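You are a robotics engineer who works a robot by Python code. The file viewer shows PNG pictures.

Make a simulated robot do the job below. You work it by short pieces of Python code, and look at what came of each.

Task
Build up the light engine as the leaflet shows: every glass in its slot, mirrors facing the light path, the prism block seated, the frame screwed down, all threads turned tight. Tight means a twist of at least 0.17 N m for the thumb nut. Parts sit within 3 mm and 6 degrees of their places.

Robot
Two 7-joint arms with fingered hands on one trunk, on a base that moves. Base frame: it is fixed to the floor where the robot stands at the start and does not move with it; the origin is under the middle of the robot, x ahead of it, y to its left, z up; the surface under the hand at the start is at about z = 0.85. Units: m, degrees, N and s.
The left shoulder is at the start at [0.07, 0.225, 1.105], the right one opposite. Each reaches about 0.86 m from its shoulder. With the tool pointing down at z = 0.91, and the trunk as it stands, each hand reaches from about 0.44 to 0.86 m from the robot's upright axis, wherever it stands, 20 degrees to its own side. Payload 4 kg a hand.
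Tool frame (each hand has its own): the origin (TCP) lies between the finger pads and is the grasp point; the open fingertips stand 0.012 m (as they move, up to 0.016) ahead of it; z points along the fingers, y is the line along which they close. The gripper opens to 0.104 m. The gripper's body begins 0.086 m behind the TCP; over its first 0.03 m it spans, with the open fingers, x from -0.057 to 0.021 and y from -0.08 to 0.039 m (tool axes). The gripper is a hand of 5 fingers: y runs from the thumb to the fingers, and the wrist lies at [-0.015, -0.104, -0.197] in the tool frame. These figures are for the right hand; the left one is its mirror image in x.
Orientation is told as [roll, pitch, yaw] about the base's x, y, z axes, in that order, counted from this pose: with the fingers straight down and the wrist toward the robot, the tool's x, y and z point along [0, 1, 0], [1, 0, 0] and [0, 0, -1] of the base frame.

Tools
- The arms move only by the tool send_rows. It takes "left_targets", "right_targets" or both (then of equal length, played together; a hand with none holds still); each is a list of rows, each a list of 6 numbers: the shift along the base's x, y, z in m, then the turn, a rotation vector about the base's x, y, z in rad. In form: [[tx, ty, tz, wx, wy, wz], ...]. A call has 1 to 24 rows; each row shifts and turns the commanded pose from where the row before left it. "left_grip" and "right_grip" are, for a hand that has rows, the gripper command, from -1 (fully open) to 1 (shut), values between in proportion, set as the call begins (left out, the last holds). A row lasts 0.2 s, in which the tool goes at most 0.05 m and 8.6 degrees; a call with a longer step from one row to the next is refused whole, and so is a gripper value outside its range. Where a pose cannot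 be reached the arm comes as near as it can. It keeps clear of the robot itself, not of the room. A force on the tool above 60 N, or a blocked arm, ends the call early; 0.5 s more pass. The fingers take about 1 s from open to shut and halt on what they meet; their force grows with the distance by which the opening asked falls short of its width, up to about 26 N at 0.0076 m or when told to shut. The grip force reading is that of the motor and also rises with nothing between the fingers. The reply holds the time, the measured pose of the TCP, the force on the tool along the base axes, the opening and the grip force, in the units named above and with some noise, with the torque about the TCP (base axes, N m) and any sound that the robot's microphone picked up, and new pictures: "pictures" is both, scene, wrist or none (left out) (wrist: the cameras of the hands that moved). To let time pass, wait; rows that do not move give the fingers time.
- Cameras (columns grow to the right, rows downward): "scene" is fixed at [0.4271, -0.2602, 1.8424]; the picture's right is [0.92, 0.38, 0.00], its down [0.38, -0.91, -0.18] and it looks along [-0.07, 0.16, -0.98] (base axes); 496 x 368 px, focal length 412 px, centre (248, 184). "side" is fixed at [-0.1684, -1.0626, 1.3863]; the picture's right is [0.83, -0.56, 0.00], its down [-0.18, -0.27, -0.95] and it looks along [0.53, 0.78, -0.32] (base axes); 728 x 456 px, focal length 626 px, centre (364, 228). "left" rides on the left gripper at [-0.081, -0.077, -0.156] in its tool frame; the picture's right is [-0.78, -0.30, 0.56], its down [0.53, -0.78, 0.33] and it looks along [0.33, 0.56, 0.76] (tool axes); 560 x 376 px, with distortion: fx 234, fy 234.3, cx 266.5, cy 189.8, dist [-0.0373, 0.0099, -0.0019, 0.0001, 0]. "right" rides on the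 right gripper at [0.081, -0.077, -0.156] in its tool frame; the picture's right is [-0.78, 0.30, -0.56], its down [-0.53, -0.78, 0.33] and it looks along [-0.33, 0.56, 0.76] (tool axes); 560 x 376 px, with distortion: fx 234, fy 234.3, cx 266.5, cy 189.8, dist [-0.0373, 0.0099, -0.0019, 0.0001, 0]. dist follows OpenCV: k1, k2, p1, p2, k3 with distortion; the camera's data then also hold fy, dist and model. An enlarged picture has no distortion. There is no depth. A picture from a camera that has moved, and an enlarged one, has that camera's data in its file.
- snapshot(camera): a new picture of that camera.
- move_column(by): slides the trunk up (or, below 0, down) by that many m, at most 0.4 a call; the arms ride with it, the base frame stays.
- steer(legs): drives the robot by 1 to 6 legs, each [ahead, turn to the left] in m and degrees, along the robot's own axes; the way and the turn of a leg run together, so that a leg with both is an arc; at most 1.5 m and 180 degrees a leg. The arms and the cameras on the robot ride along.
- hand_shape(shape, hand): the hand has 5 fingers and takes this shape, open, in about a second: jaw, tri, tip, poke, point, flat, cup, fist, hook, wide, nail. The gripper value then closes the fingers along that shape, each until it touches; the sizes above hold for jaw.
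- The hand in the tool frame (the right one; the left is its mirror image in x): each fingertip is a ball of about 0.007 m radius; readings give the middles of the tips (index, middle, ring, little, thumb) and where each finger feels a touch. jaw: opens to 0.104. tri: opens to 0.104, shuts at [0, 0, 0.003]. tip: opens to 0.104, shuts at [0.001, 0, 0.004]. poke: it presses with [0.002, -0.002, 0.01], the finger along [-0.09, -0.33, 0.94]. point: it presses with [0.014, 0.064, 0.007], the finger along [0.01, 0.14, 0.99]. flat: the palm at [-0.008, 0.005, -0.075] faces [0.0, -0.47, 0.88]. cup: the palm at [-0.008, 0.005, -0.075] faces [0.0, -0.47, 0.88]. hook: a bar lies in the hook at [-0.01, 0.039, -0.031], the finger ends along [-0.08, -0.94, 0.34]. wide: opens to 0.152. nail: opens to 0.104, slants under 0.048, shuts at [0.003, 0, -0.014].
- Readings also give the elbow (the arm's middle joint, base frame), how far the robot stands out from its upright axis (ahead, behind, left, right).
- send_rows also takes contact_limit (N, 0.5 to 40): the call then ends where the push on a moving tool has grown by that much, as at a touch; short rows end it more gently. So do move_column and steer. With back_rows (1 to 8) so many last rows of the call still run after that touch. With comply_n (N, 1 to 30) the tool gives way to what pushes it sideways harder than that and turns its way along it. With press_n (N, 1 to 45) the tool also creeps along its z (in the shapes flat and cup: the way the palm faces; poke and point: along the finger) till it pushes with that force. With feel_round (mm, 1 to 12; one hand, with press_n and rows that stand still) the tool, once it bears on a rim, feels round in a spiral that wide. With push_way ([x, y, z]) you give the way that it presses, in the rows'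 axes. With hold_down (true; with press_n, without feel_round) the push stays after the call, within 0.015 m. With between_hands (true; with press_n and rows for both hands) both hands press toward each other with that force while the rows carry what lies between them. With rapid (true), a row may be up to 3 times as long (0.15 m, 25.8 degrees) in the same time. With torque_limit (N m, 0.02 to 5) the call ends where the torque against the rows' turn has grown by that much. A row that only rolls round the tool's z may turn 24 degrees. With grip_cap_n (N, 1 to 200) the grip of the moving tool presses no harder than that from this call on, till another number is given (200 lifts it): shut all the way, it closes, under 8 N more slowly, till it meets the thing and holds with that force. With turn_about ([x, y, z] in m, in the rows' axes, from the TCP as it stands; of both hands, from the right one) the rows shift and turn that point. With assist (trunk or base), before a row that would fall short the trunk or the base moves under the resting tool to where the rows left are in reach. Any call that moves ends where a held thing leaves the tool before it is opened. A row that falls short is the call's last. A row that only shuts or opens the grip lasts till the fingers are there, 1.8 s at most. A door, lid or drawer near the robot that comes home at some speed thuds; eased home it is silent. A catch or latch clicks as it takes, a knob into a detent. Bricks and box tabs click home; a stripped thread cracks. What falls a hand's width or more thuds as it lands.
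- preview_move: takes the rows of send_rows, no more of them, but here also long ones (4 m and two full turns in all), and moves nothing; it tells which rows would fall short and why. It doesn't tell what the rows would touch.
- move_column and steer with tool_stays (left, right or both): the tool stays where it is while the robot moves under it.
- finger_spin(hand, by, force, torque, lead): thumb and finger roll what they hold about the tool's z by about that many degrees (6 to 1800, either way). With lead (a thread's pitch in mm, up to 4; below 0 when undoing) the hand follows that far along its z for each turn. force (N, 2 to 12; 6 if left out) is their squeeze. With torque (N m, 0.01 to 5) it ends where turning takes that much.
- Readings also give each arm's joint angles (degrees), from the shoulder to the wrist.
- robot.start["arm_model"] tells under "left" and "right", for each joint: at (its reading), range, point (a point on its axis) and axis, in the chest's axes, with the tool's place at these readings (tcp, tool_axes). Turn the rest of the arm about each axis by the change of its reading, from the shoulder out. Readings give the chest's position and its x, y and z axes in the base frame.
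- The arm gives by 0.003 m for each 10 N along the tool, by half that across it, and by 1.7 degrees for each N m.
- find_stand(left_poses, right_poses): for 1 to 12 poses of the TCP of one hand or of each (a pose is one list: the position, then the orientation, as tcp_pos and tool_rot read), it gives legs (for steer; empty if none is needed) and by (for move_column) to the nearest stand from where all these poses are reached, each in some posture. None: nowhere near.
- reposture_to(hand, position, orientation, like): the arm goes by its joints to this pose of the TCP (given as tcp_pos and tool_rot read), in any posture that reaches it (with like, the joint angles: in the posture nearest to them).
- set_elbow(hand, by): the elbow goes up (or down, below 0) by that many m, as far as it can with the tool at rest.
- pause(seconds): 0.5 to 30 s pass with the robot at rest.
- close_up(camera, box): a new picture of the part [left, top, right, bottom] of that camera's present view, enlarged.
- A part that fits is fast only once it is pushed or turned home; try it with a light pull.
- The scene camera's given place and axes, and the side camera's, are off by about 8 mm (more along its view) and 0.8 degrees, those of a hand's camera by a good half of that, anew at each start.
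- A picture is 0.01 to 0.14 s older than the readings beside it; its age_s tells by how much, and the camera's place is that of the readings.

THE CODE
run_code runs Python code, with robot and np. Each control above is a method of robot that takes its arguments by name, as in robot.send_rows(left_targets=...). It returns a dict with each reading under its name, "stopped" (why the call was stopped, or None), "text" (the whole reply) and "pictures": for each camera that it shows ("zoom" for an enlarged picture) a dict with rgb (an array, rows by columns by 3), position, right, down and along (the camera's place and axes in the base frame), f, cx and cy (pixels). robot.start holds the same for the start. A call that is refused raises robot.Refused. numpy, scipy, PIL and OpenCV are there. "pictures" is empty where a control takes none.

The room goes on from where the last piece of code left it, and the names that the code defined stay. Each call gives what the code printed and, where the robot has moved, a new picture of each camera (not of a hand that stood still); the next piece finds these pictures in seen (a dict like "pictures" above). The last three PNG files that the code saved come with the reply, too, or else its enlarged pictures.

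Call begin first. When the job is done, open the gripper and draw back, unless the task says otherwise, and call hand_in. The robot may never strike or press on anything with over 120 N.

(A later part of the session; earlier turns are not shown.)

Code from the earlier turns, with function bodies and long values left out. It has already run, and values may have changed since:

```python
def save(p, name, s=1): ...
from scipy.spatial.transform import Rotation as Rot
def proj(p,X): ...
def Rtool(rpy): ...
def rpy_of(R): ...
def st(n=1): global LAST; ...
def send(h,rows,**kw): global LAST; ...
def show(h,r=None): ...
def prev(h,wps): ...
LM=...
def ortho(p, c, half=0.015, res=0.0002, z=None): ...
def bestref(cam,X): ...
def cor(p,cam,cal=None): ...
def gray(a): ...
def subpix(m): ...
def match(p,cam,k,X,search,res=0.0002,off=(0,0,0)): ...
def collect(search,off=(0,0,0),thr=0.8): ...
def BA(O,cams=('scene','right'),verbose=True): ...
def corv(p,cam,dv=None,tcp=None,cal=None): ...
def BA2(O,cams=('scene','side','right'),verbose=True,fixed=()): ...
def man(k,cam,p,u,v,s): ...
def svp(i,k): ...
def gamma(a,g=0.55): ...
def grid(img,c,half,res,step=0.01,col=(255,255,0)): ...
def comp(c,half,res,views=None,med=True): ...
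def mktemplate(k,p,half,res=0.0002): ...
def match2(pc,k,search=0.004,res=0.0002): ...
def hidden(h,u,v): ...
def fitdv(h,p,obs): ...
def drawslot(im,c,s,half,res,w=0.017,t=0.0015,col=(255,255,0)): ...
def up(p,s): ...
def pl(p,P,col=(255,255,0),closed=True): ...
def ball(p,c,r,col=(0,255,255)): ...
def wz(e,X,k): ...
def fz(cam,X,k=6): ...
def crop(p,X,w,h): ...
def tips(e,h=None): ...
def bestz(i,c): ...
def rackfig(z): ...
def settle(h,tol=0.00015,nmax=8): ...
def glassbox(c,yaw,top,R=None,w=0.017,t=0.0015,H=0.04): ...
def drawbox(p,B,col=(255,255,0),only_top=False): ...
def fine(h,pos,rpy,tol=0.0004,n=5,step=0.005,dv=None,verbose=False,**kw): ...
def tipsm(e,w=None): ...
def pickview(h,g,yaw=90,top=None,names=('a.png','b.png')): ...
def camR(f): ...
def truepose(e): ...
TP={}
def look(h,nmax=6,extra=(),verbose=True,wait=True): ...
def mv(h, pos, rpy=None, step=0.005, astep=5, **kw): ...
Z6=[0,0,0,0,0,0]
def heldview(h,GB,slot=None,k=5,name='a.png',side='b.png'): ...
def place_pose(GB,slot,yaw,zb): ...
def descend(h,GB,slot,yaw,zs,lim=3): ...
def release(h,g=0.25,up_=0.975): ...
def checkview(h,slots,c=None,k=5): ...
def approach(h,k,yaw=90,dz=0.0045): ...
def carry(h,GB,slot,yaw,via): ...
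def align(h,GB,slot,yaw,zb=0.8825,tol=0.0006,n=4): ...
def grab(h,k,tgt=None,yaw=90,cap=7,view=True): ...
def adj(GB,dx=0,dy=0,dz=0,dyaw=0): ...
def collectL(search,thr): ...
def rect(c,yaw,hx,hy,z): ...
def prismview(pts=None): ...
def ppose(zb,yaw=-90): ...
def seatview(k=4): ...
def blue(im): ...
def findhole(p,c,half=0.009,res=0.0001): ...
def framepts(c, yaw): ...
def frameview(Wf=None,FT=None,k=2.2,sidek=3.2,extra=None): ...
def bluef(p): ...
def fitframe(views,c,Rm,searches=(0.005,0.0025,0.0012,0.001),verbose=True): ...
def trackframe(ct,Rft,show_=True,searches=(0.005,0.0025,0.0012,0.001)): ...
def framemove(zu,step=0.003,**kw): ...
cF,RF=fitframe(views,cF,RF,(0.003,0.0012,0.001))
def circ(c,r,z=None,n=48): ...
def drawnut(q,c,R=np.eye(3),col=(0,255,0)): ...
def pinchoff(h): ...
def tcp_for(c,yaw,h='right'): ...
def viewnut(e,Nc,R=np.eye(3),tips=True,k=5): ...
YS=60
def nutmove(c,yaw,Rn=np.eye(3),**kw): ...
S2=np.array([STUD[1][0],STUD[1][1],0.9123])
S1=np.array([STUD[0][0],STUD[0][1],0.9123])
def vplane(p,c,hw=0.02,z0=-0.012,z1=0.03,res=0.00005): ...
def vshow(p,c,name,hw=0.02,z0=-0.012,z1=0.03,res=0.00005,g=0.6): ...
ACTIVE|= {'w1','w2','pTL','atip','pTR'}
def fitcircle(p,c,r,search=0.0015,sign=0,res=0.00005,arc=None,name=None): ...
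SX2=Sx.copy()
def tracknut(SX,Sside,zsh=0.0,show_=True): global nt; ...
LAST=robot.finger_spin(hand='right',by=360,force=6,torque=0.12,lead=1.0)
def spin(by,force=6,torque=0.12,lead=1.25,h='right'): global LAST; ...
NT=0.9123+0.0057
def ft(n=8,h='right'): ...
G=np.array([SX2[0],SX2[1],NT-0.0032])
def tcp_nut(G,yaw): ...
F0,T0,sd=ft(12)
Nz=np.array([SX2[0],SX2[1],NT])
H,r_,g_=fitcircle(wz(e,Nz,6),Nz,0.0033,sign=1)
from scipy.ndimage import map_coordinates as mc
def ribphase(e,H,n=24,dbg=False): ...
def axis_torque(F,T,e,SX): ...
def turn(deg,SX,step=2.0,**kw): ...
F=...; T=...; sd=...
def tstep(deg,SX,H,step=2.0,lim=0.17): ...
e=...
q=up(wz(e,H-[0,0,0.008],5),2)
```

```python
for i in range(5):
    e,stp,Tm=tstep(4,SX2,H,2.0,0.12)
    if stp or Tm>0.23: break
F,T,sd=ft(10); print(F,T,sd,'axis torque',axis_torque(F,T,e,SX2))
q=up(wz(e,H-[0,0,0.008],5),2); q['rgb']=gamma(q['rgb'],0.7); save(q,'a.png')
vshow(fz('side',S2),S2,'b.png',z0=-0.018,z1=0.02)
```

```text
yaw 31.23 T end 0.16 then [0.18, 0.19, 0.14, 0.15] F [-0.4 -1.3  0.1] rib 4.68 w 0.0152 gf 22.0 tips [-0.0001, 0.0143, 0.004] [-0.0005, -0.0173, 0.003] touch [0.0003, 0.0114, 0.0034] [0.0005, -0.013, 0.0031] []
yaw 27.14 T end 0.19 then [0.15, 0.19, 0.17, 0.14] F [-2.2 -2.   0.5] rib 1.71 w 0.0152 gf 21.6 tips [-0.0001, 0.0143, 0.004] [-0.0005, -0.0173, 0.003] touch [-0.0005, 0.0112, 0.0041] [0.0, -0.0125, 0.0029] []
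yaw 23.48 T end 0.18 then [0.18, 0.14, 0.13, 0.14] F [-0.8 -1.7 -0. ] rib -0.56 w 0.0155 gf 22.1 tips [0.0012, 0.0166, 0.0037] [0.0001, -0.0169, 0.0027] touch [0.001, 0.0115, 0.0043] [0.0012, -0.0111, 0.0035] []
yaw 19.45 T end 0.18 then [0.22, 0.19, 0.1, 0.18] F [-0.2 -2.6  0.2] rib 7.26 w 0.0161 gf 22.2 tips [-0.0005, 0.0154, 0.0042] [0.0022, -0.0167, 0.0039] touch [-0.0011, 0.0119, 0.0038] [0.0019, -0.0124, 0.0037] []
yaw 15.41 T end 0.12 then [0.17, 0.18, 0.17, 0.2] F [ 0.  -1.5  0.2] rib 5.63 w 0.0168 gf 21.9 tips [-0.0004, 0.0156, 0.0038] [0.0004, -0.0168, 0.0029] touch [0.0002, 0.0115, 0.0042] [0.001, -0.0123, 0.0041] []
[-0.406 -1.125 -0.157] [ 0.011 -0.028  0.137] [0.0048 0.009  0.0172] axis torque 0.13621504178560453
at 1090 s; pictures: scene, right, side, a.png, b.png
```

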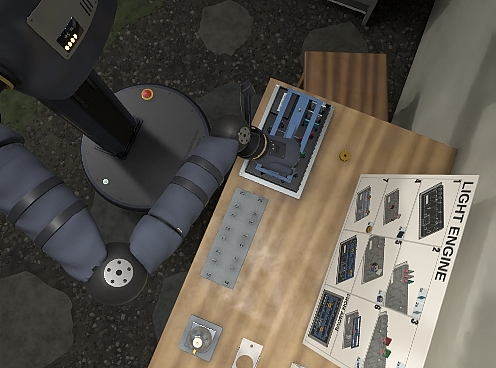

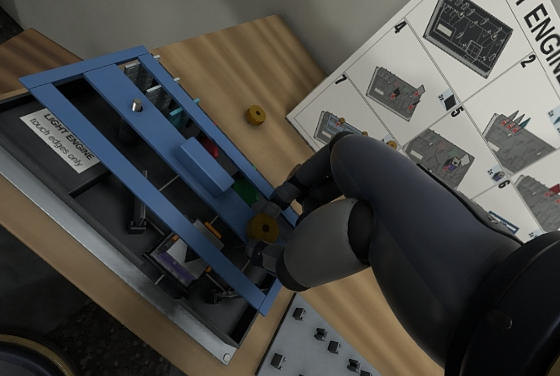

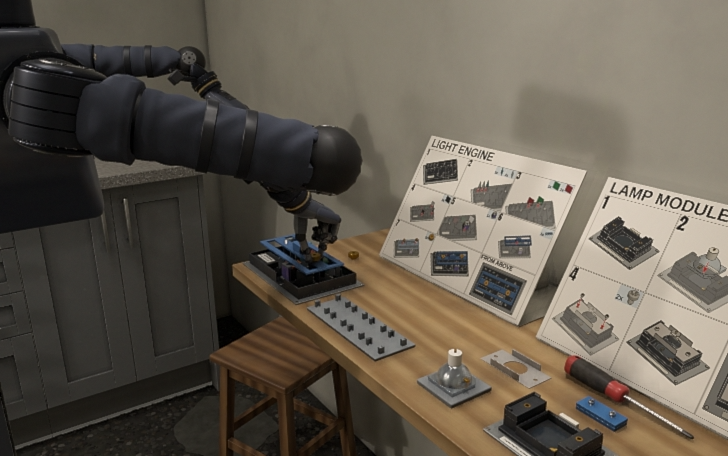

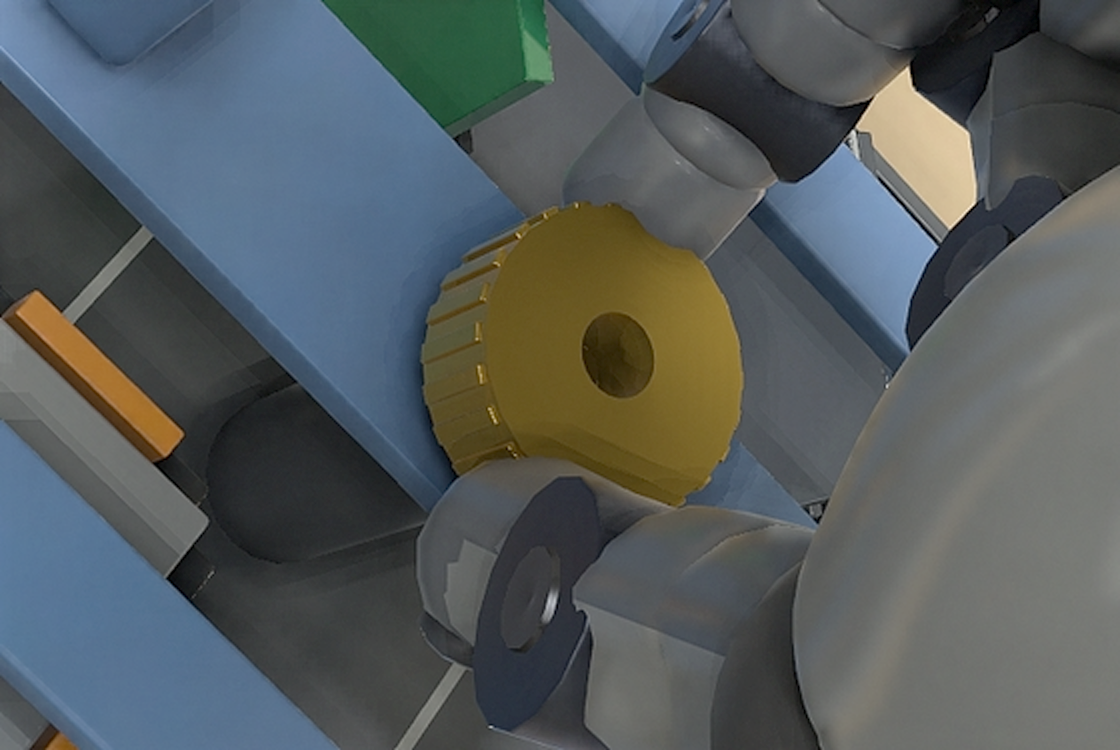

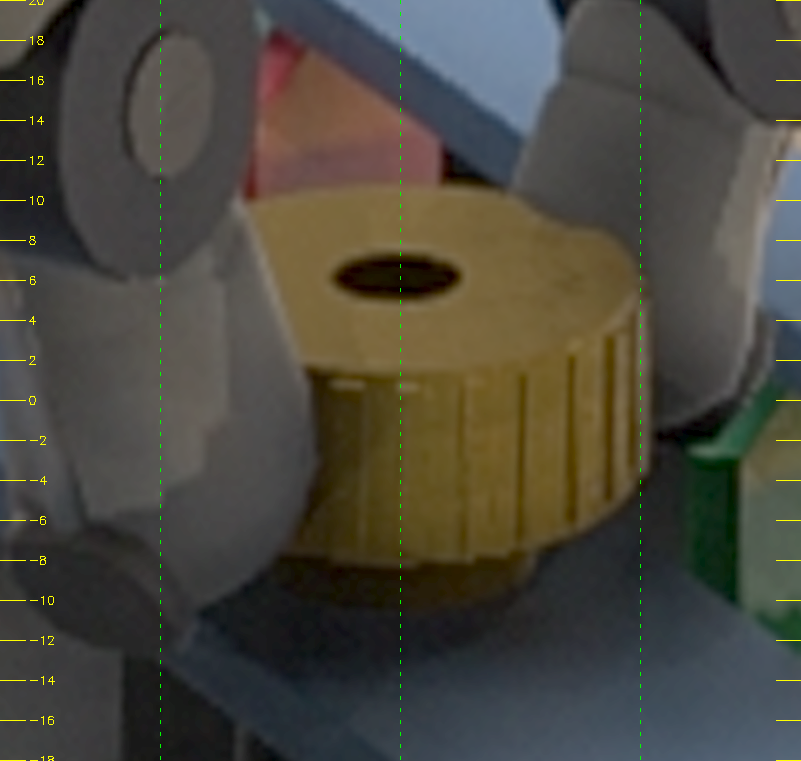

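```python
H=np.array([SX2[0],SX2[1],0.9123+0.0059])
send('right',[Z6]*3,grip=1,grip_cap_n=26)
def tstep(deg,SX,H,step=2.0,lim=0.17,n=6):
    r=turn(deg,SX,step,torque_limit=lim); T1=r['right_wrist_torque'][2]; stp=r['stopped']
    rs=st(n); F=np.mean([x['right_mean force'] for x in rs],0); Ts=[x['right_wrist_torque'][2] for x in rs]
    e=look('right',verbose=False)
    Tm=np.mean([T1]+Ts)
    print('yaw',round(rpy_of(e['Rt'])[2],2),'T',[T1]+Ts,'mean',round(Tm,3),'F',np.round(F,1),'rib',round(ribphase(e,H),2),'w',LAST['right_grip_width'],'gf',LAST['right_finger_force'],'x tips',LAST['right_fingertips'][0][0],LAST['right_fingertips'][4][0],'axis in tool',np.round(e['Rt'].T@(H-e['pt'])*1000,1), [l for l in r['text'].split('\n') if 'sound' in l or 'hear' in l])
    return e,stp,Tm
e=look('right'); print(ribphase(e,H))
for i in range(5):
    e,stp,Tm=tstep(6,SX2,H,2.0,0.14)
    if stp or Tm>0.225: break
q=up(wz(e,H-[0,0,0.008],5),2); q['rgb']=gamma(q['rgb'],0.7); save(q,'a.png')
vshow(fz('side',S2),S2,'b.png',z0=-0.018,z1=0.02)
```

```text
look 176 right true [ 0.4069 -0.0149  0.9169] [ 0.21 -0.08 15.32] true-read [-0.5  0.6  0.6] dv [-0.4  0.   1.3] ['pTL', 'nut1']
7.0562175753940055
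yaw 9.48 T [0.16, 0.24, 0.2, 0.2, 0.22, 0.23, 0.19] mean 0.206 F [-1.2  1.   0. ] rib 3.64 w 0.0161 gf 25.8 x tips 0.0005 0.0016 axis in tool [ 1.3  0.  -1.5] []
yaw 3.5 T [0.26, 0.25, 0.24, 0.21, 0.21, 0.22, 0.2] mean 0.227 F [-1.4 -0.9 -0. ] rib -2.44 w 0.016 gf 25.8 x tips 0.0005 0.0006 axis in tool [ 1.1 -0.3 -1.6] []
at 1100 s; pictures: scene, right, side, a.png, b.png
```

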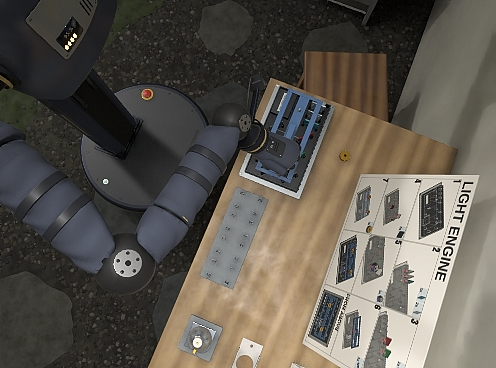

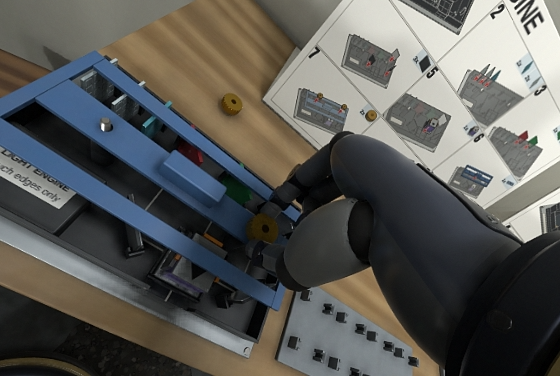

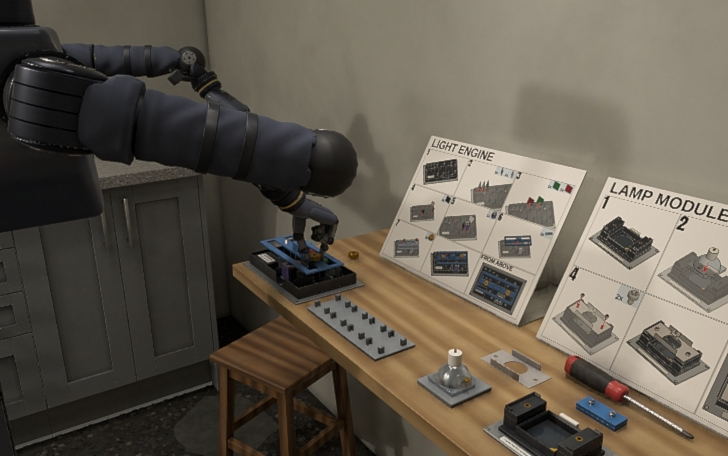

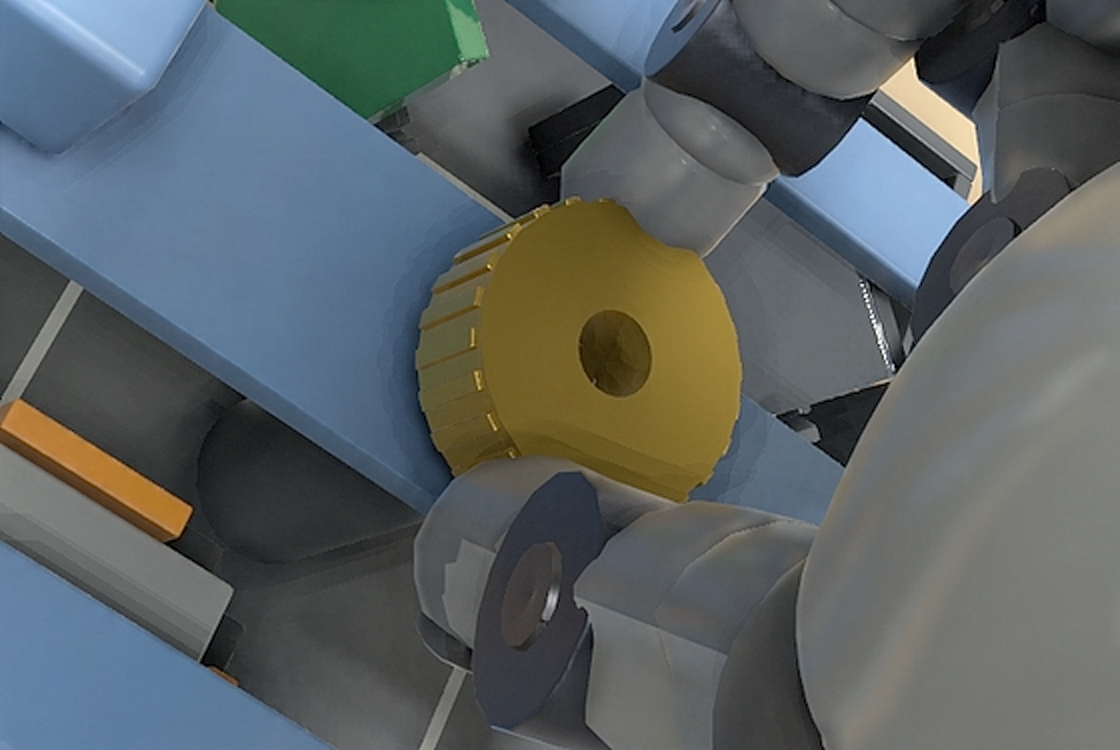

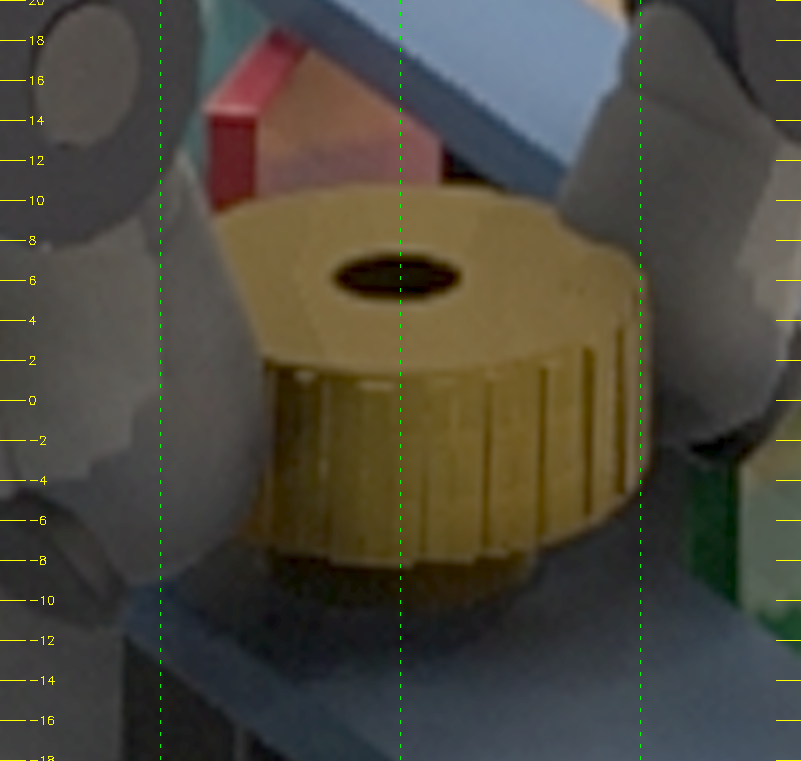

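```python
e,stp,Tm=tstep(5,SX2,H,1.7,0.1,n=8)
send('right',[Z6]*5,grip=0.3)
F,T,sd=ft(8); print('zero',F,T,sd)
e=look('right'); print('rib',ribphase(e,H)); RIB2=ribphase(e,H)
p,R=TP['right']
mv('right',p+[0,0,0.02],step=0.003,contact_limit=3)
mv('right',[p[0],p[1],0.975],step=0.01); show('right')
vshow(fz('side',S2),S2,'b.png',z0=-0.018,z1=0.02)
q=up(fz('side',cF+[0,-0.02,0]),1.5); q['rgb']=gamma(q['rgb'],0.7); save(q,'a.png')
prev('right',[[0.5511,0.0623,0.975,0,0,15],[0.5511,0.0623,0.864,0,0,15]])
prev('right',[[0.5511,0.0623,0.975,0,0,0],[0.5511,0.0623,0.864,0,0,0]])
```

```text
yaw -1.41 T [0.24, 0.27, 0.22, 0.24, 0.24, 0.25, 0.26, 0.24, 0.24] mean 0.244 F [-1.8  1.6  0.1] rib -3.32 w 0.0156 gf 25.7 x tips 0.0005 0.0001 axis in tool [ 1.1 -0.1 -0.6] []
zero [-0.03    0.1287  0.0425] [ 0.015 -0.01   0.005] [0.0059 0.004  0.0064]
look 180 right true [ 0.4077 -0.015   0.917 ] [ 0.24 -0.35 -1.88] true-read [-2.  -0.4  0.6] dv [1.1 0.5 1.2] ['nut1']
rib -4.229733386423252
right pos [0.4093, -0.0153, 0.9753] rot [0.3, -0.4, -1.8] F [-0.1, 0.6, -0.1] T [0.01, 0.0, 0.02] w 0.0363 gf 0.0 q [80, 22, -97, 107, 40, -82, 93] t 1114.9
every row is in reach
right fingertips at the last pose, as now bent (base frame): [[0.574, 0.068, 0.859], [0.55, 0.053, 0.91], [0.55, 0.036, 0.919], [0.551, 0.025, 0.925], [0.525, 0.055, 0.86]]
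every row is in reach
right fingertips at the last pose, as now bent (base frame): [[0.575, 0.062, 0.859], [0.547, 0.053, 0.91], [0.543, 0.037, 0.919], [0.541, 0.026, 0.925], [0.524, 0.062, 0.86]]
at 1115 s; pictures: scene, right, side, b.png, a.png
```

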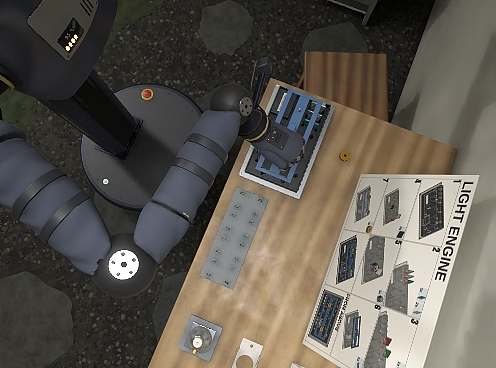

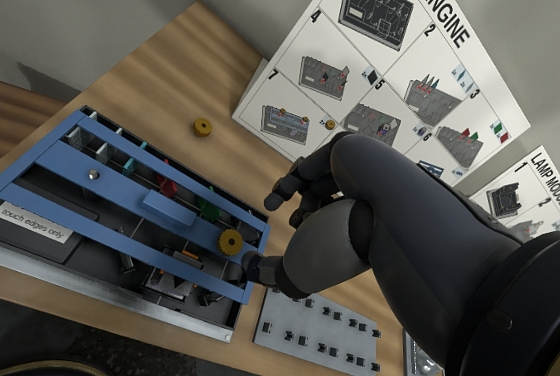

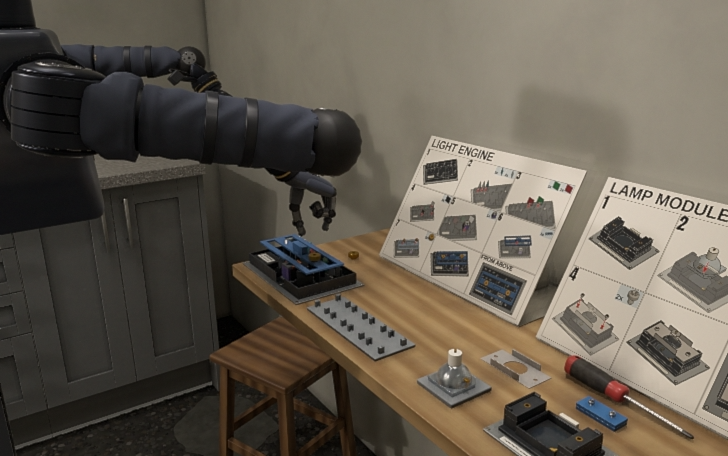

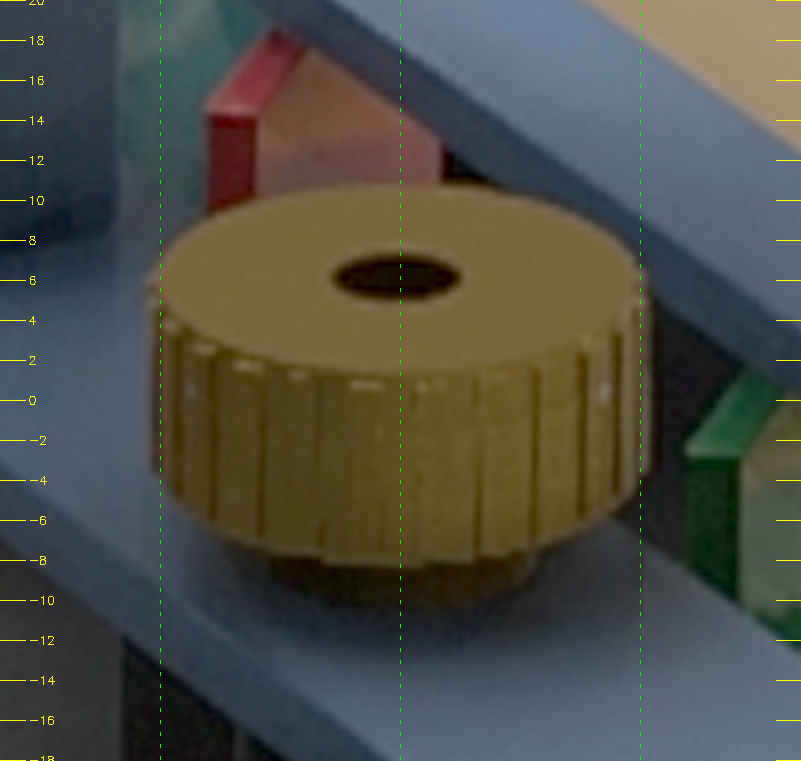

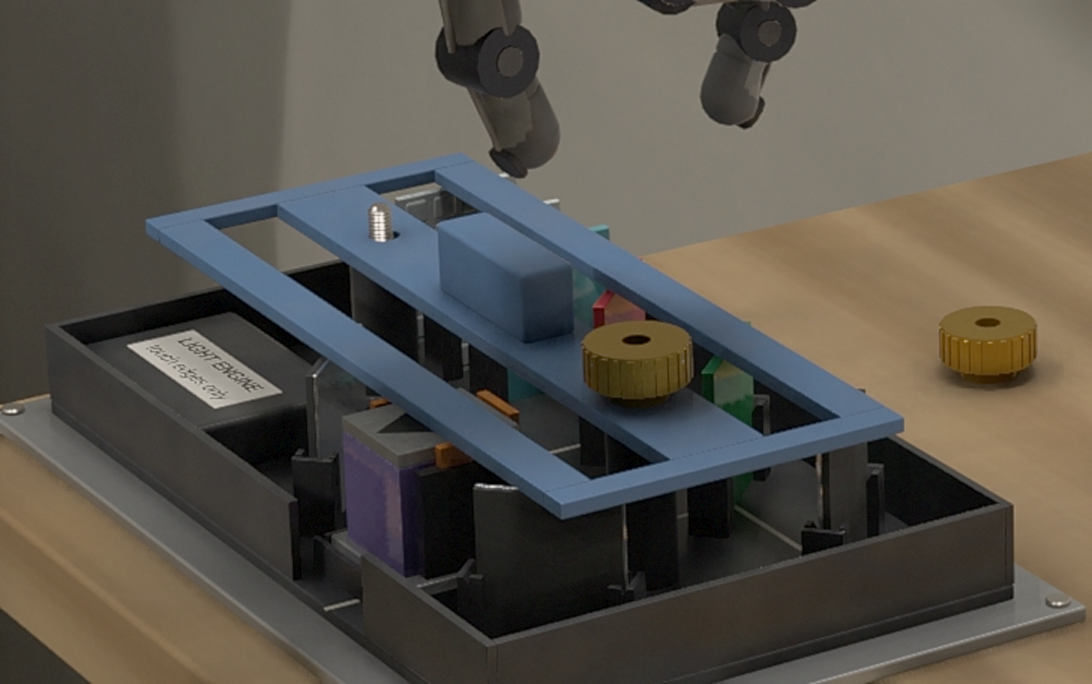

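```python
send('right',[Z6]*2,grip=0.25,grip_cap_n=7)
YN=8; N1=LM['nut1'].copy()
mv('right',[0.54,0.0623,0.975],[0,0,YN],step=0.02)
G=np.array([N1[0],N1[1],0.8625])
mv('right',tcp_nut(G+[0,0,0.04],YN),[0,0,YN],step=0.01,contact_limit=3)
e=look('right'); show('right')
Hn,r_,g_=fitcircle(wz(e,N1,6),N1,0.0033,sign=1); print(Hn,r_,g_)
viewnut(e,N1,k=3.5)
```

```text
look 181 right true [0.5515 0.0591 0.9052] [ 0.03 -0.01  8.17] true-read [-1.2 -1.3  1.5] dv [0. 0. 0.] []
right pos [0.5527, 0.0604, 0.9037] rot [0.0, -0.1, 8.3] F [0.7, -0.3, 0.0] T [0.03, -0.02, 0.02] w 0.0379 gf 0.0 q [73, 0, -96, 54, 46, -54, 63] t 1121.6
[0.5509 0.0612 0.8657] 0.003370289592195456 1.0
at 1122 s; pictures: scene, right, side, a.png, b.png
```

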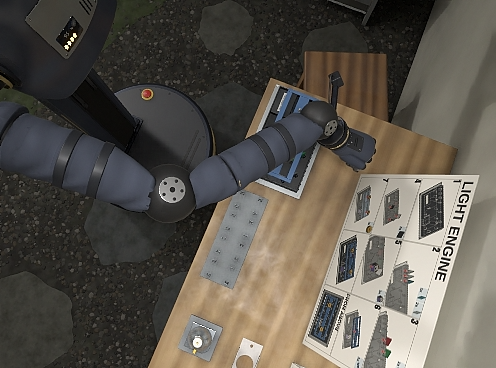

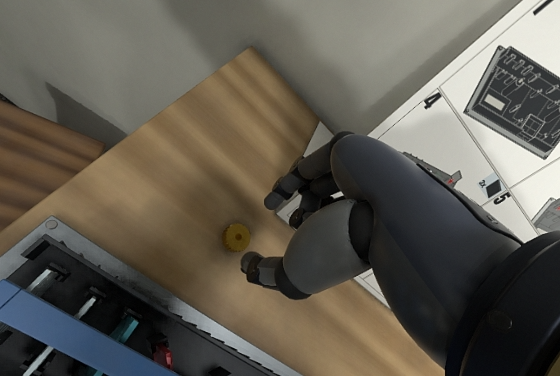

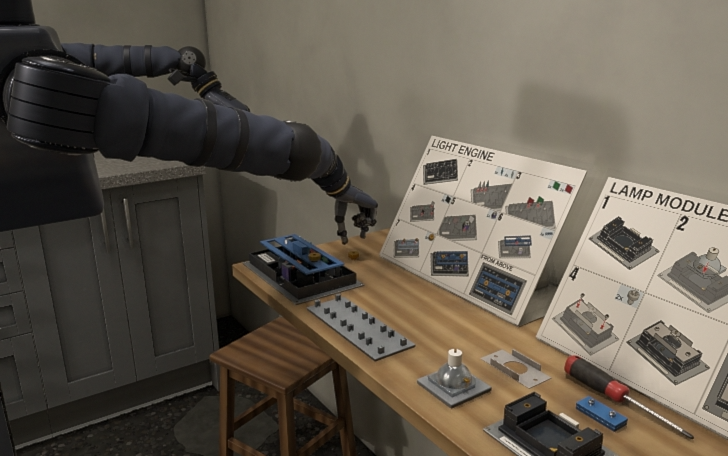

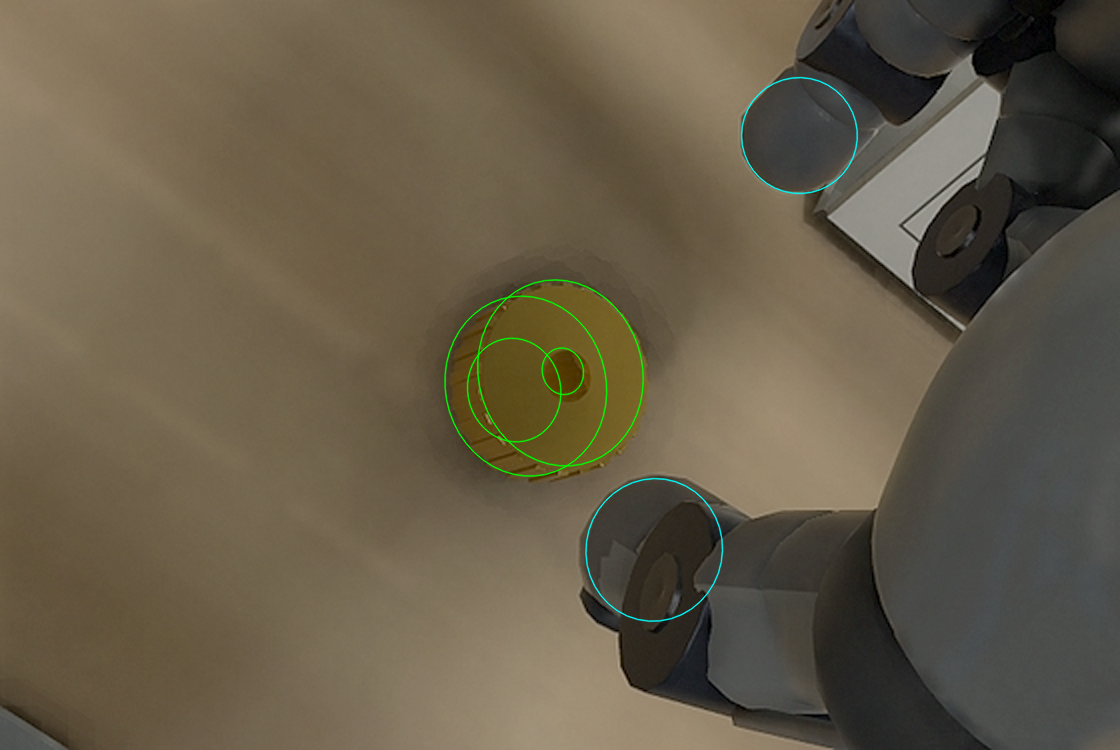

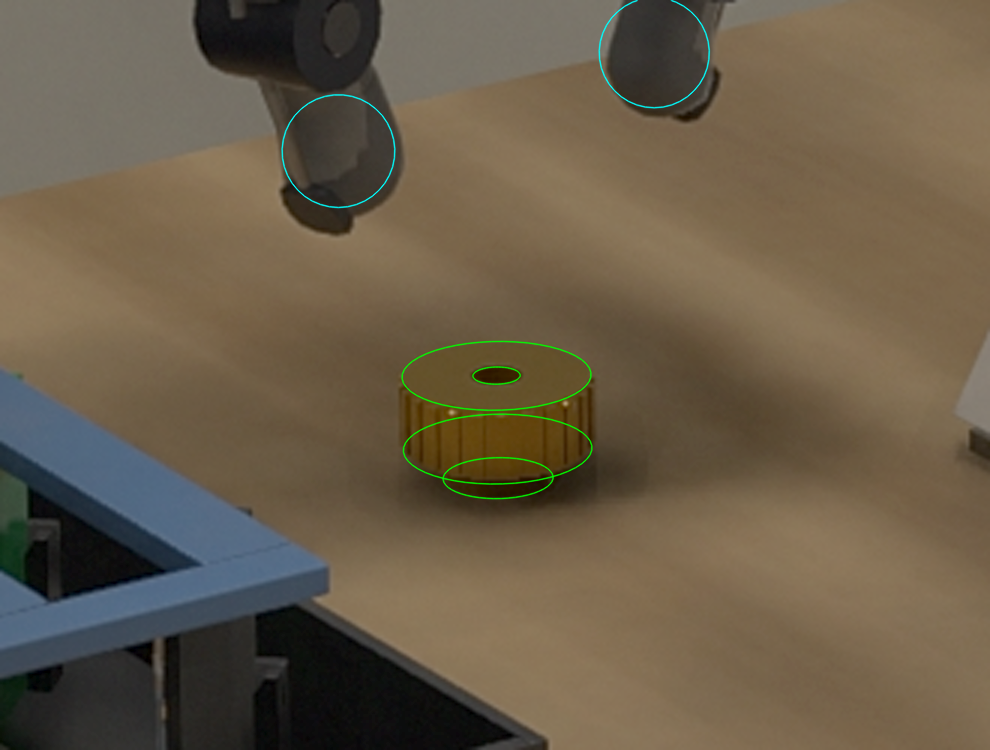

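```python
ACTIVE.discard('nut1')
def centre_on_nut(dz,step):
    global e,Hn
    mv('right',tcp_nut(np.array([Hn[0],Hn[1],0.8625+dz]),YN),[0,0,YN],step=step,contact_limit=2.5)
    e=look('right'); Hn,r_,g_=fitcircle(wz(e,N1,6),N1,0.0033,0.002,sign=1)
    print('  hole',Hn,round(r_*1000,2),g_,'nut top in tool',np.round(e['Rt'].T@(Hn-e['pt'])*1000,2))
centre_on_nut(0.014,0.005)
centre_on_nut(0.0,0.003); show('right')
viewnut(e,Hn)
vshow(fz('side',N1),N1,'b.png',hw=0.035,z0=-0.025,z1=0.02,res=0.00007)
```

```text
look 182 right true [0.5544 0.0627 0.8771] [-0.08  0.04  7.71] true-read [ 1.1 -0.2  0.3] dv [0. 0. 0.] []
  hole [0.552  0.0621 0.8657] 3.35 0.9696969696969697 nut top in tool [-0.2  -2.49 11.33]
look 183 right true [0.5527 0.0618 0.8639] [-0.17  0.03  8.17] true-read [-0.9  0.6  0.2] dv [0. 0. 0.] []
  hole [0.55   0.0638 0.8657] 3.23 0.9104477611940298 nut top in tool [ 2.43 -2.39 -1.84]
right pos [0.5536, 0.0612, 0.8637] rot [-0.2, 0.0, 8.2] F [-0.4, 0.2, -0.4] T [-0.01, 0.0, -0.01] w 0.0379 gf 0.0 q [69, -2, -96, 47, 44, -49, 62] t 1125.6
at 1126 s; pictures: scene, right, side, a.png, b.png
```

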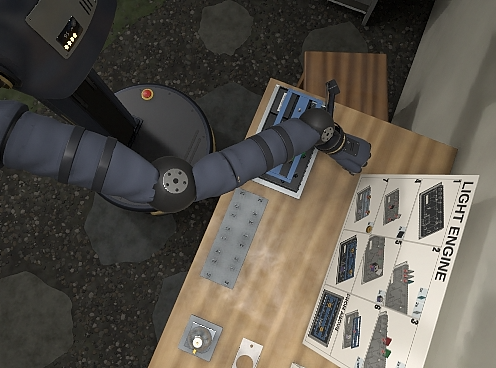

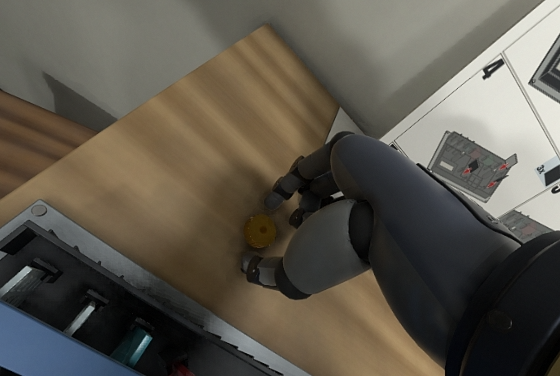

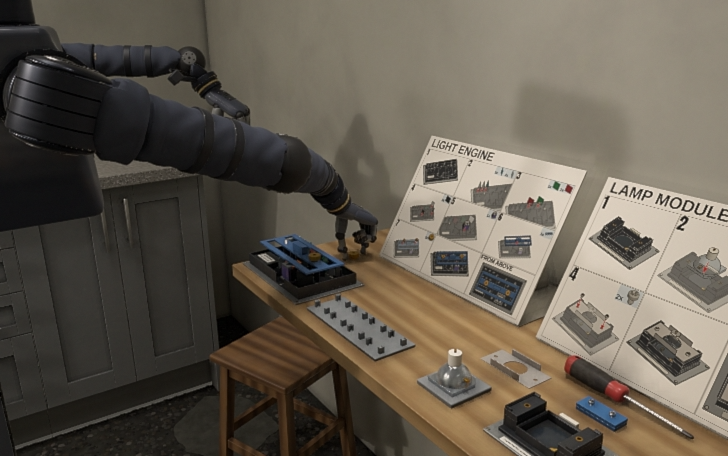

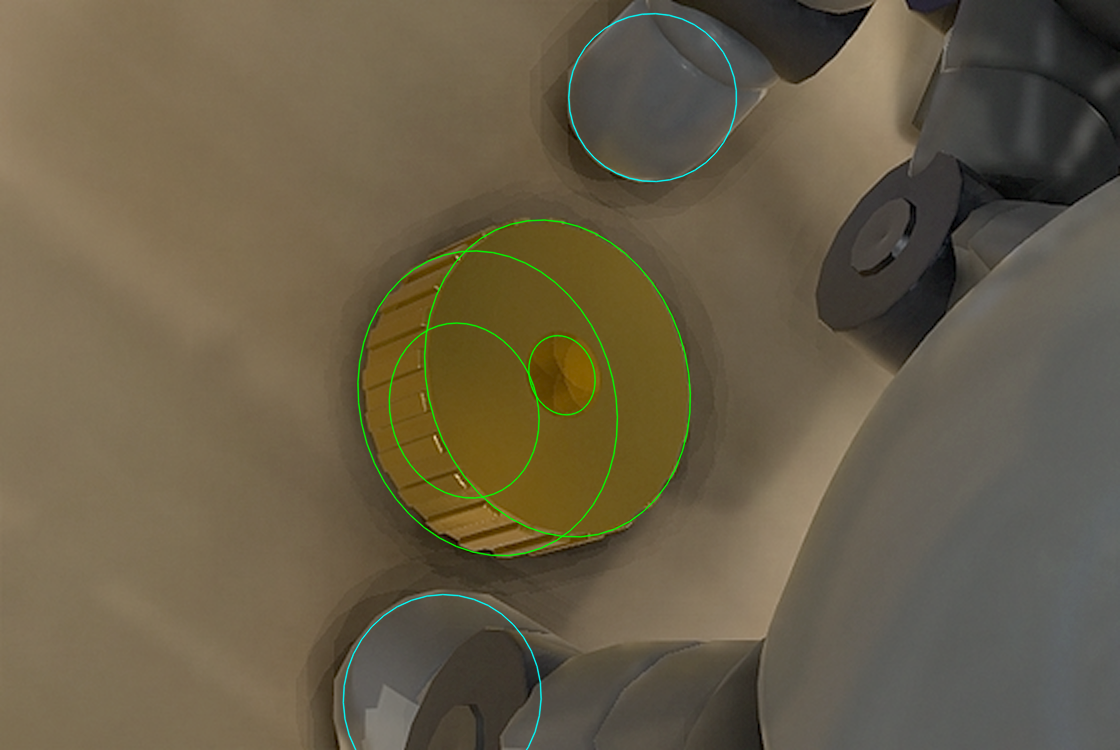

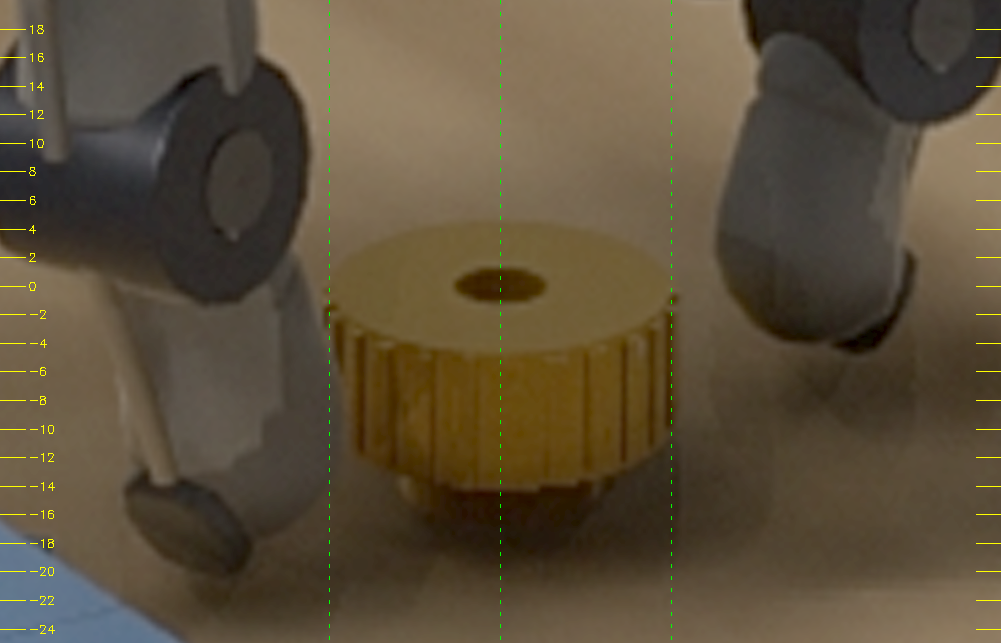

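```python
centre_on_nut(0.0,0.002)
d=e['Rt'].T@(Hn-e['pt'])
if abs(d[0]-0.0011)>0.0008: centre_on_nut(0.0,0.002)
send('right',[Z6]*8,grip=1,grip_cap_n=7); st(); show('right'); print(LAST['right_touch'],LAST['right_fingertips'][0],LAST['right_fingertips'][4])
e=look('right'); Hn,r_,g_=fitcircle(wz(e,N1,6),Hn,0.0033,0.002,sign=1); nt=e['Rt'].T@(Hn-e['pt']); print(nt,r_,g_)
viewnut(e,Hn,tips=False)
vshow(fz('side',N1),N1,'b.png',hw=0.035,z0=-0.025,z1=0.02,res=0.00007)
```

```text
look 184 right true [0.5511 0.0626 0.865 ] [-0.11 -0.09  8.22] true-read [-1.4  1.1  0.2] dv [0. 0. 0.] []
  hole [0.5508 0.063  0.8657] 3.29 0.9538461538461539 nut top in tool [ 0.43 -0.24 -0.76]
right pos [0.5525, 0.0616, 0.8647] rot [-0.2, 0.0, 8.2] F [0.4, -0.4, 0.1] T [0.0, -0.01, -0.02] w 0.0204 gf 7.3 q [68, -2, -94, 48, 42, -50, 61] t 1130.0
[[0.001, 0.0109, 0.0034], None, None, None, [-0.0016, -0.0131, 0.0025]] [0.0007, 0.0167, 0.0042] [0.0001, -0.0188, 0.0025]
look 185 right true [0.5511 0.0628 0.8649] [-0.11 -0.09  8.23] true-read [-1.4  1.2  0.2] dv [0. 0. 0.] []
[-0.0003 -0.0007 -0.0009] 0.0033569333152271646 0.9692307692307692
at 1131 s; pictures: scene, right, side, a.png, b.png
```

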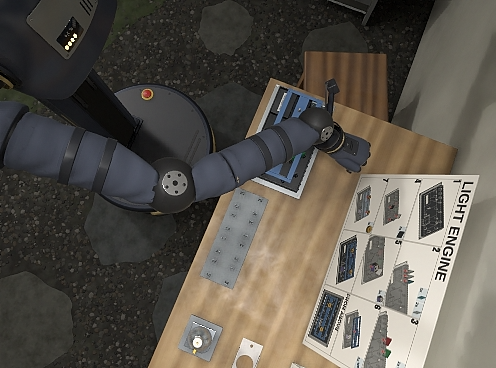

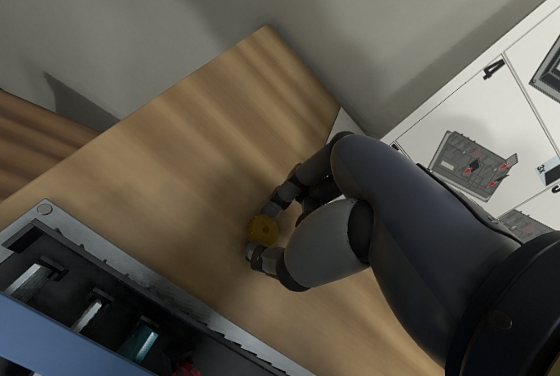

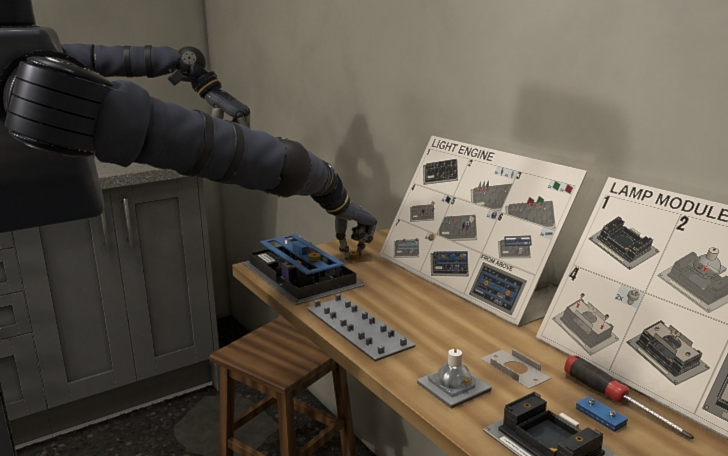

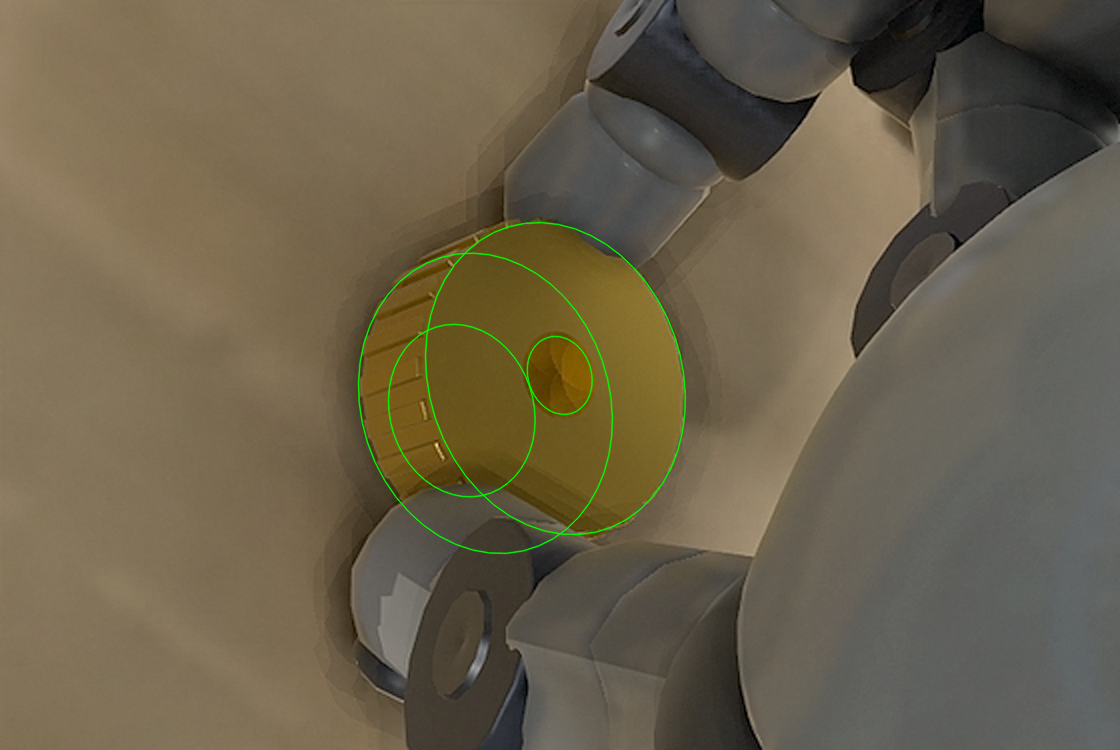

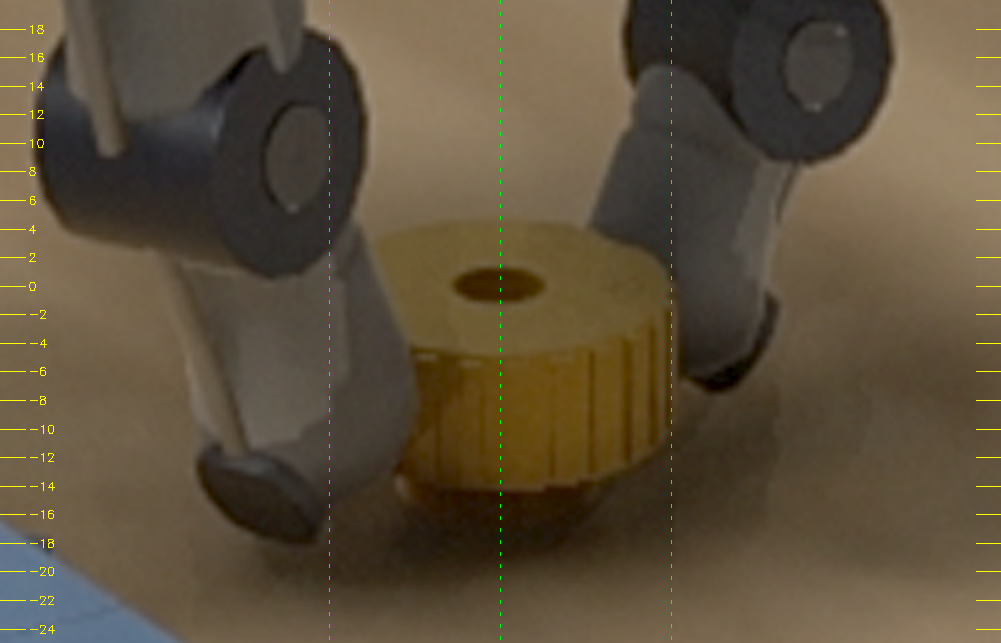

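```python
p,R=TP['right']
mv('right',p+[0,0,0.02],step=0.004)
mv('right',[p[0]-0.015,p[1],0.965],step=0.01); show('right')
YS=60
nutmove(S1+[0,0,0.014+0.035],YS,step=0.015)
e=look('right'); show('right')
ps=fz('side',S1+[0,0,0.02])
a=vshow(ps,S1,'b.png',z1=0.056,res=0.00007)
q=up(wz(e,S1+[0,0,0.01],2.5),2); q['rgb']=gamma(q['rgb'],0.7); qq=dict(q); qq['rgb']=q['rgb'].copy(); pl(qq,circ(S1,0.002)); save(qq,'c.png')
Nz=e['pt']+e['Rt']@nt; print('nut top rel stud',(Nz-S1)*1000,'along a',(Nz-S1)@a*1000)
```

```text
right pos [0.5361, 0.0619, 0.9649] rot [-0.2, 0.0, 8.2] F [-0.6, 0.5, -0.3] T [-0.02, 0.02, 0.02] w 0.0204 gf 7.3 q [77, 4, -90, 66, 46, -64, 64] t 1134.4
look 186 right true [0.4083 0.1158 0.9595] [ 0.33  0.05 59.5 ] true-read [-0.5  2.   0.1] dv [0. 0. 0.] []
right pos [0.4088, 0.1138, 0.9594] rot [0.3, 0.0, 59.6] F [-0.3, -0.2, -0.8] T [0.03, 0.0, 0.01] w 0.02 gf 7.4 q [77, 12, -94, 86, 65, -47, 21] t 1137.7
nut top rel stud [ 0.837   1.7932 48.0341] along a -0.03845029826354952
at 1138 s; pictures: scene, right, side, b.png, c.png
```

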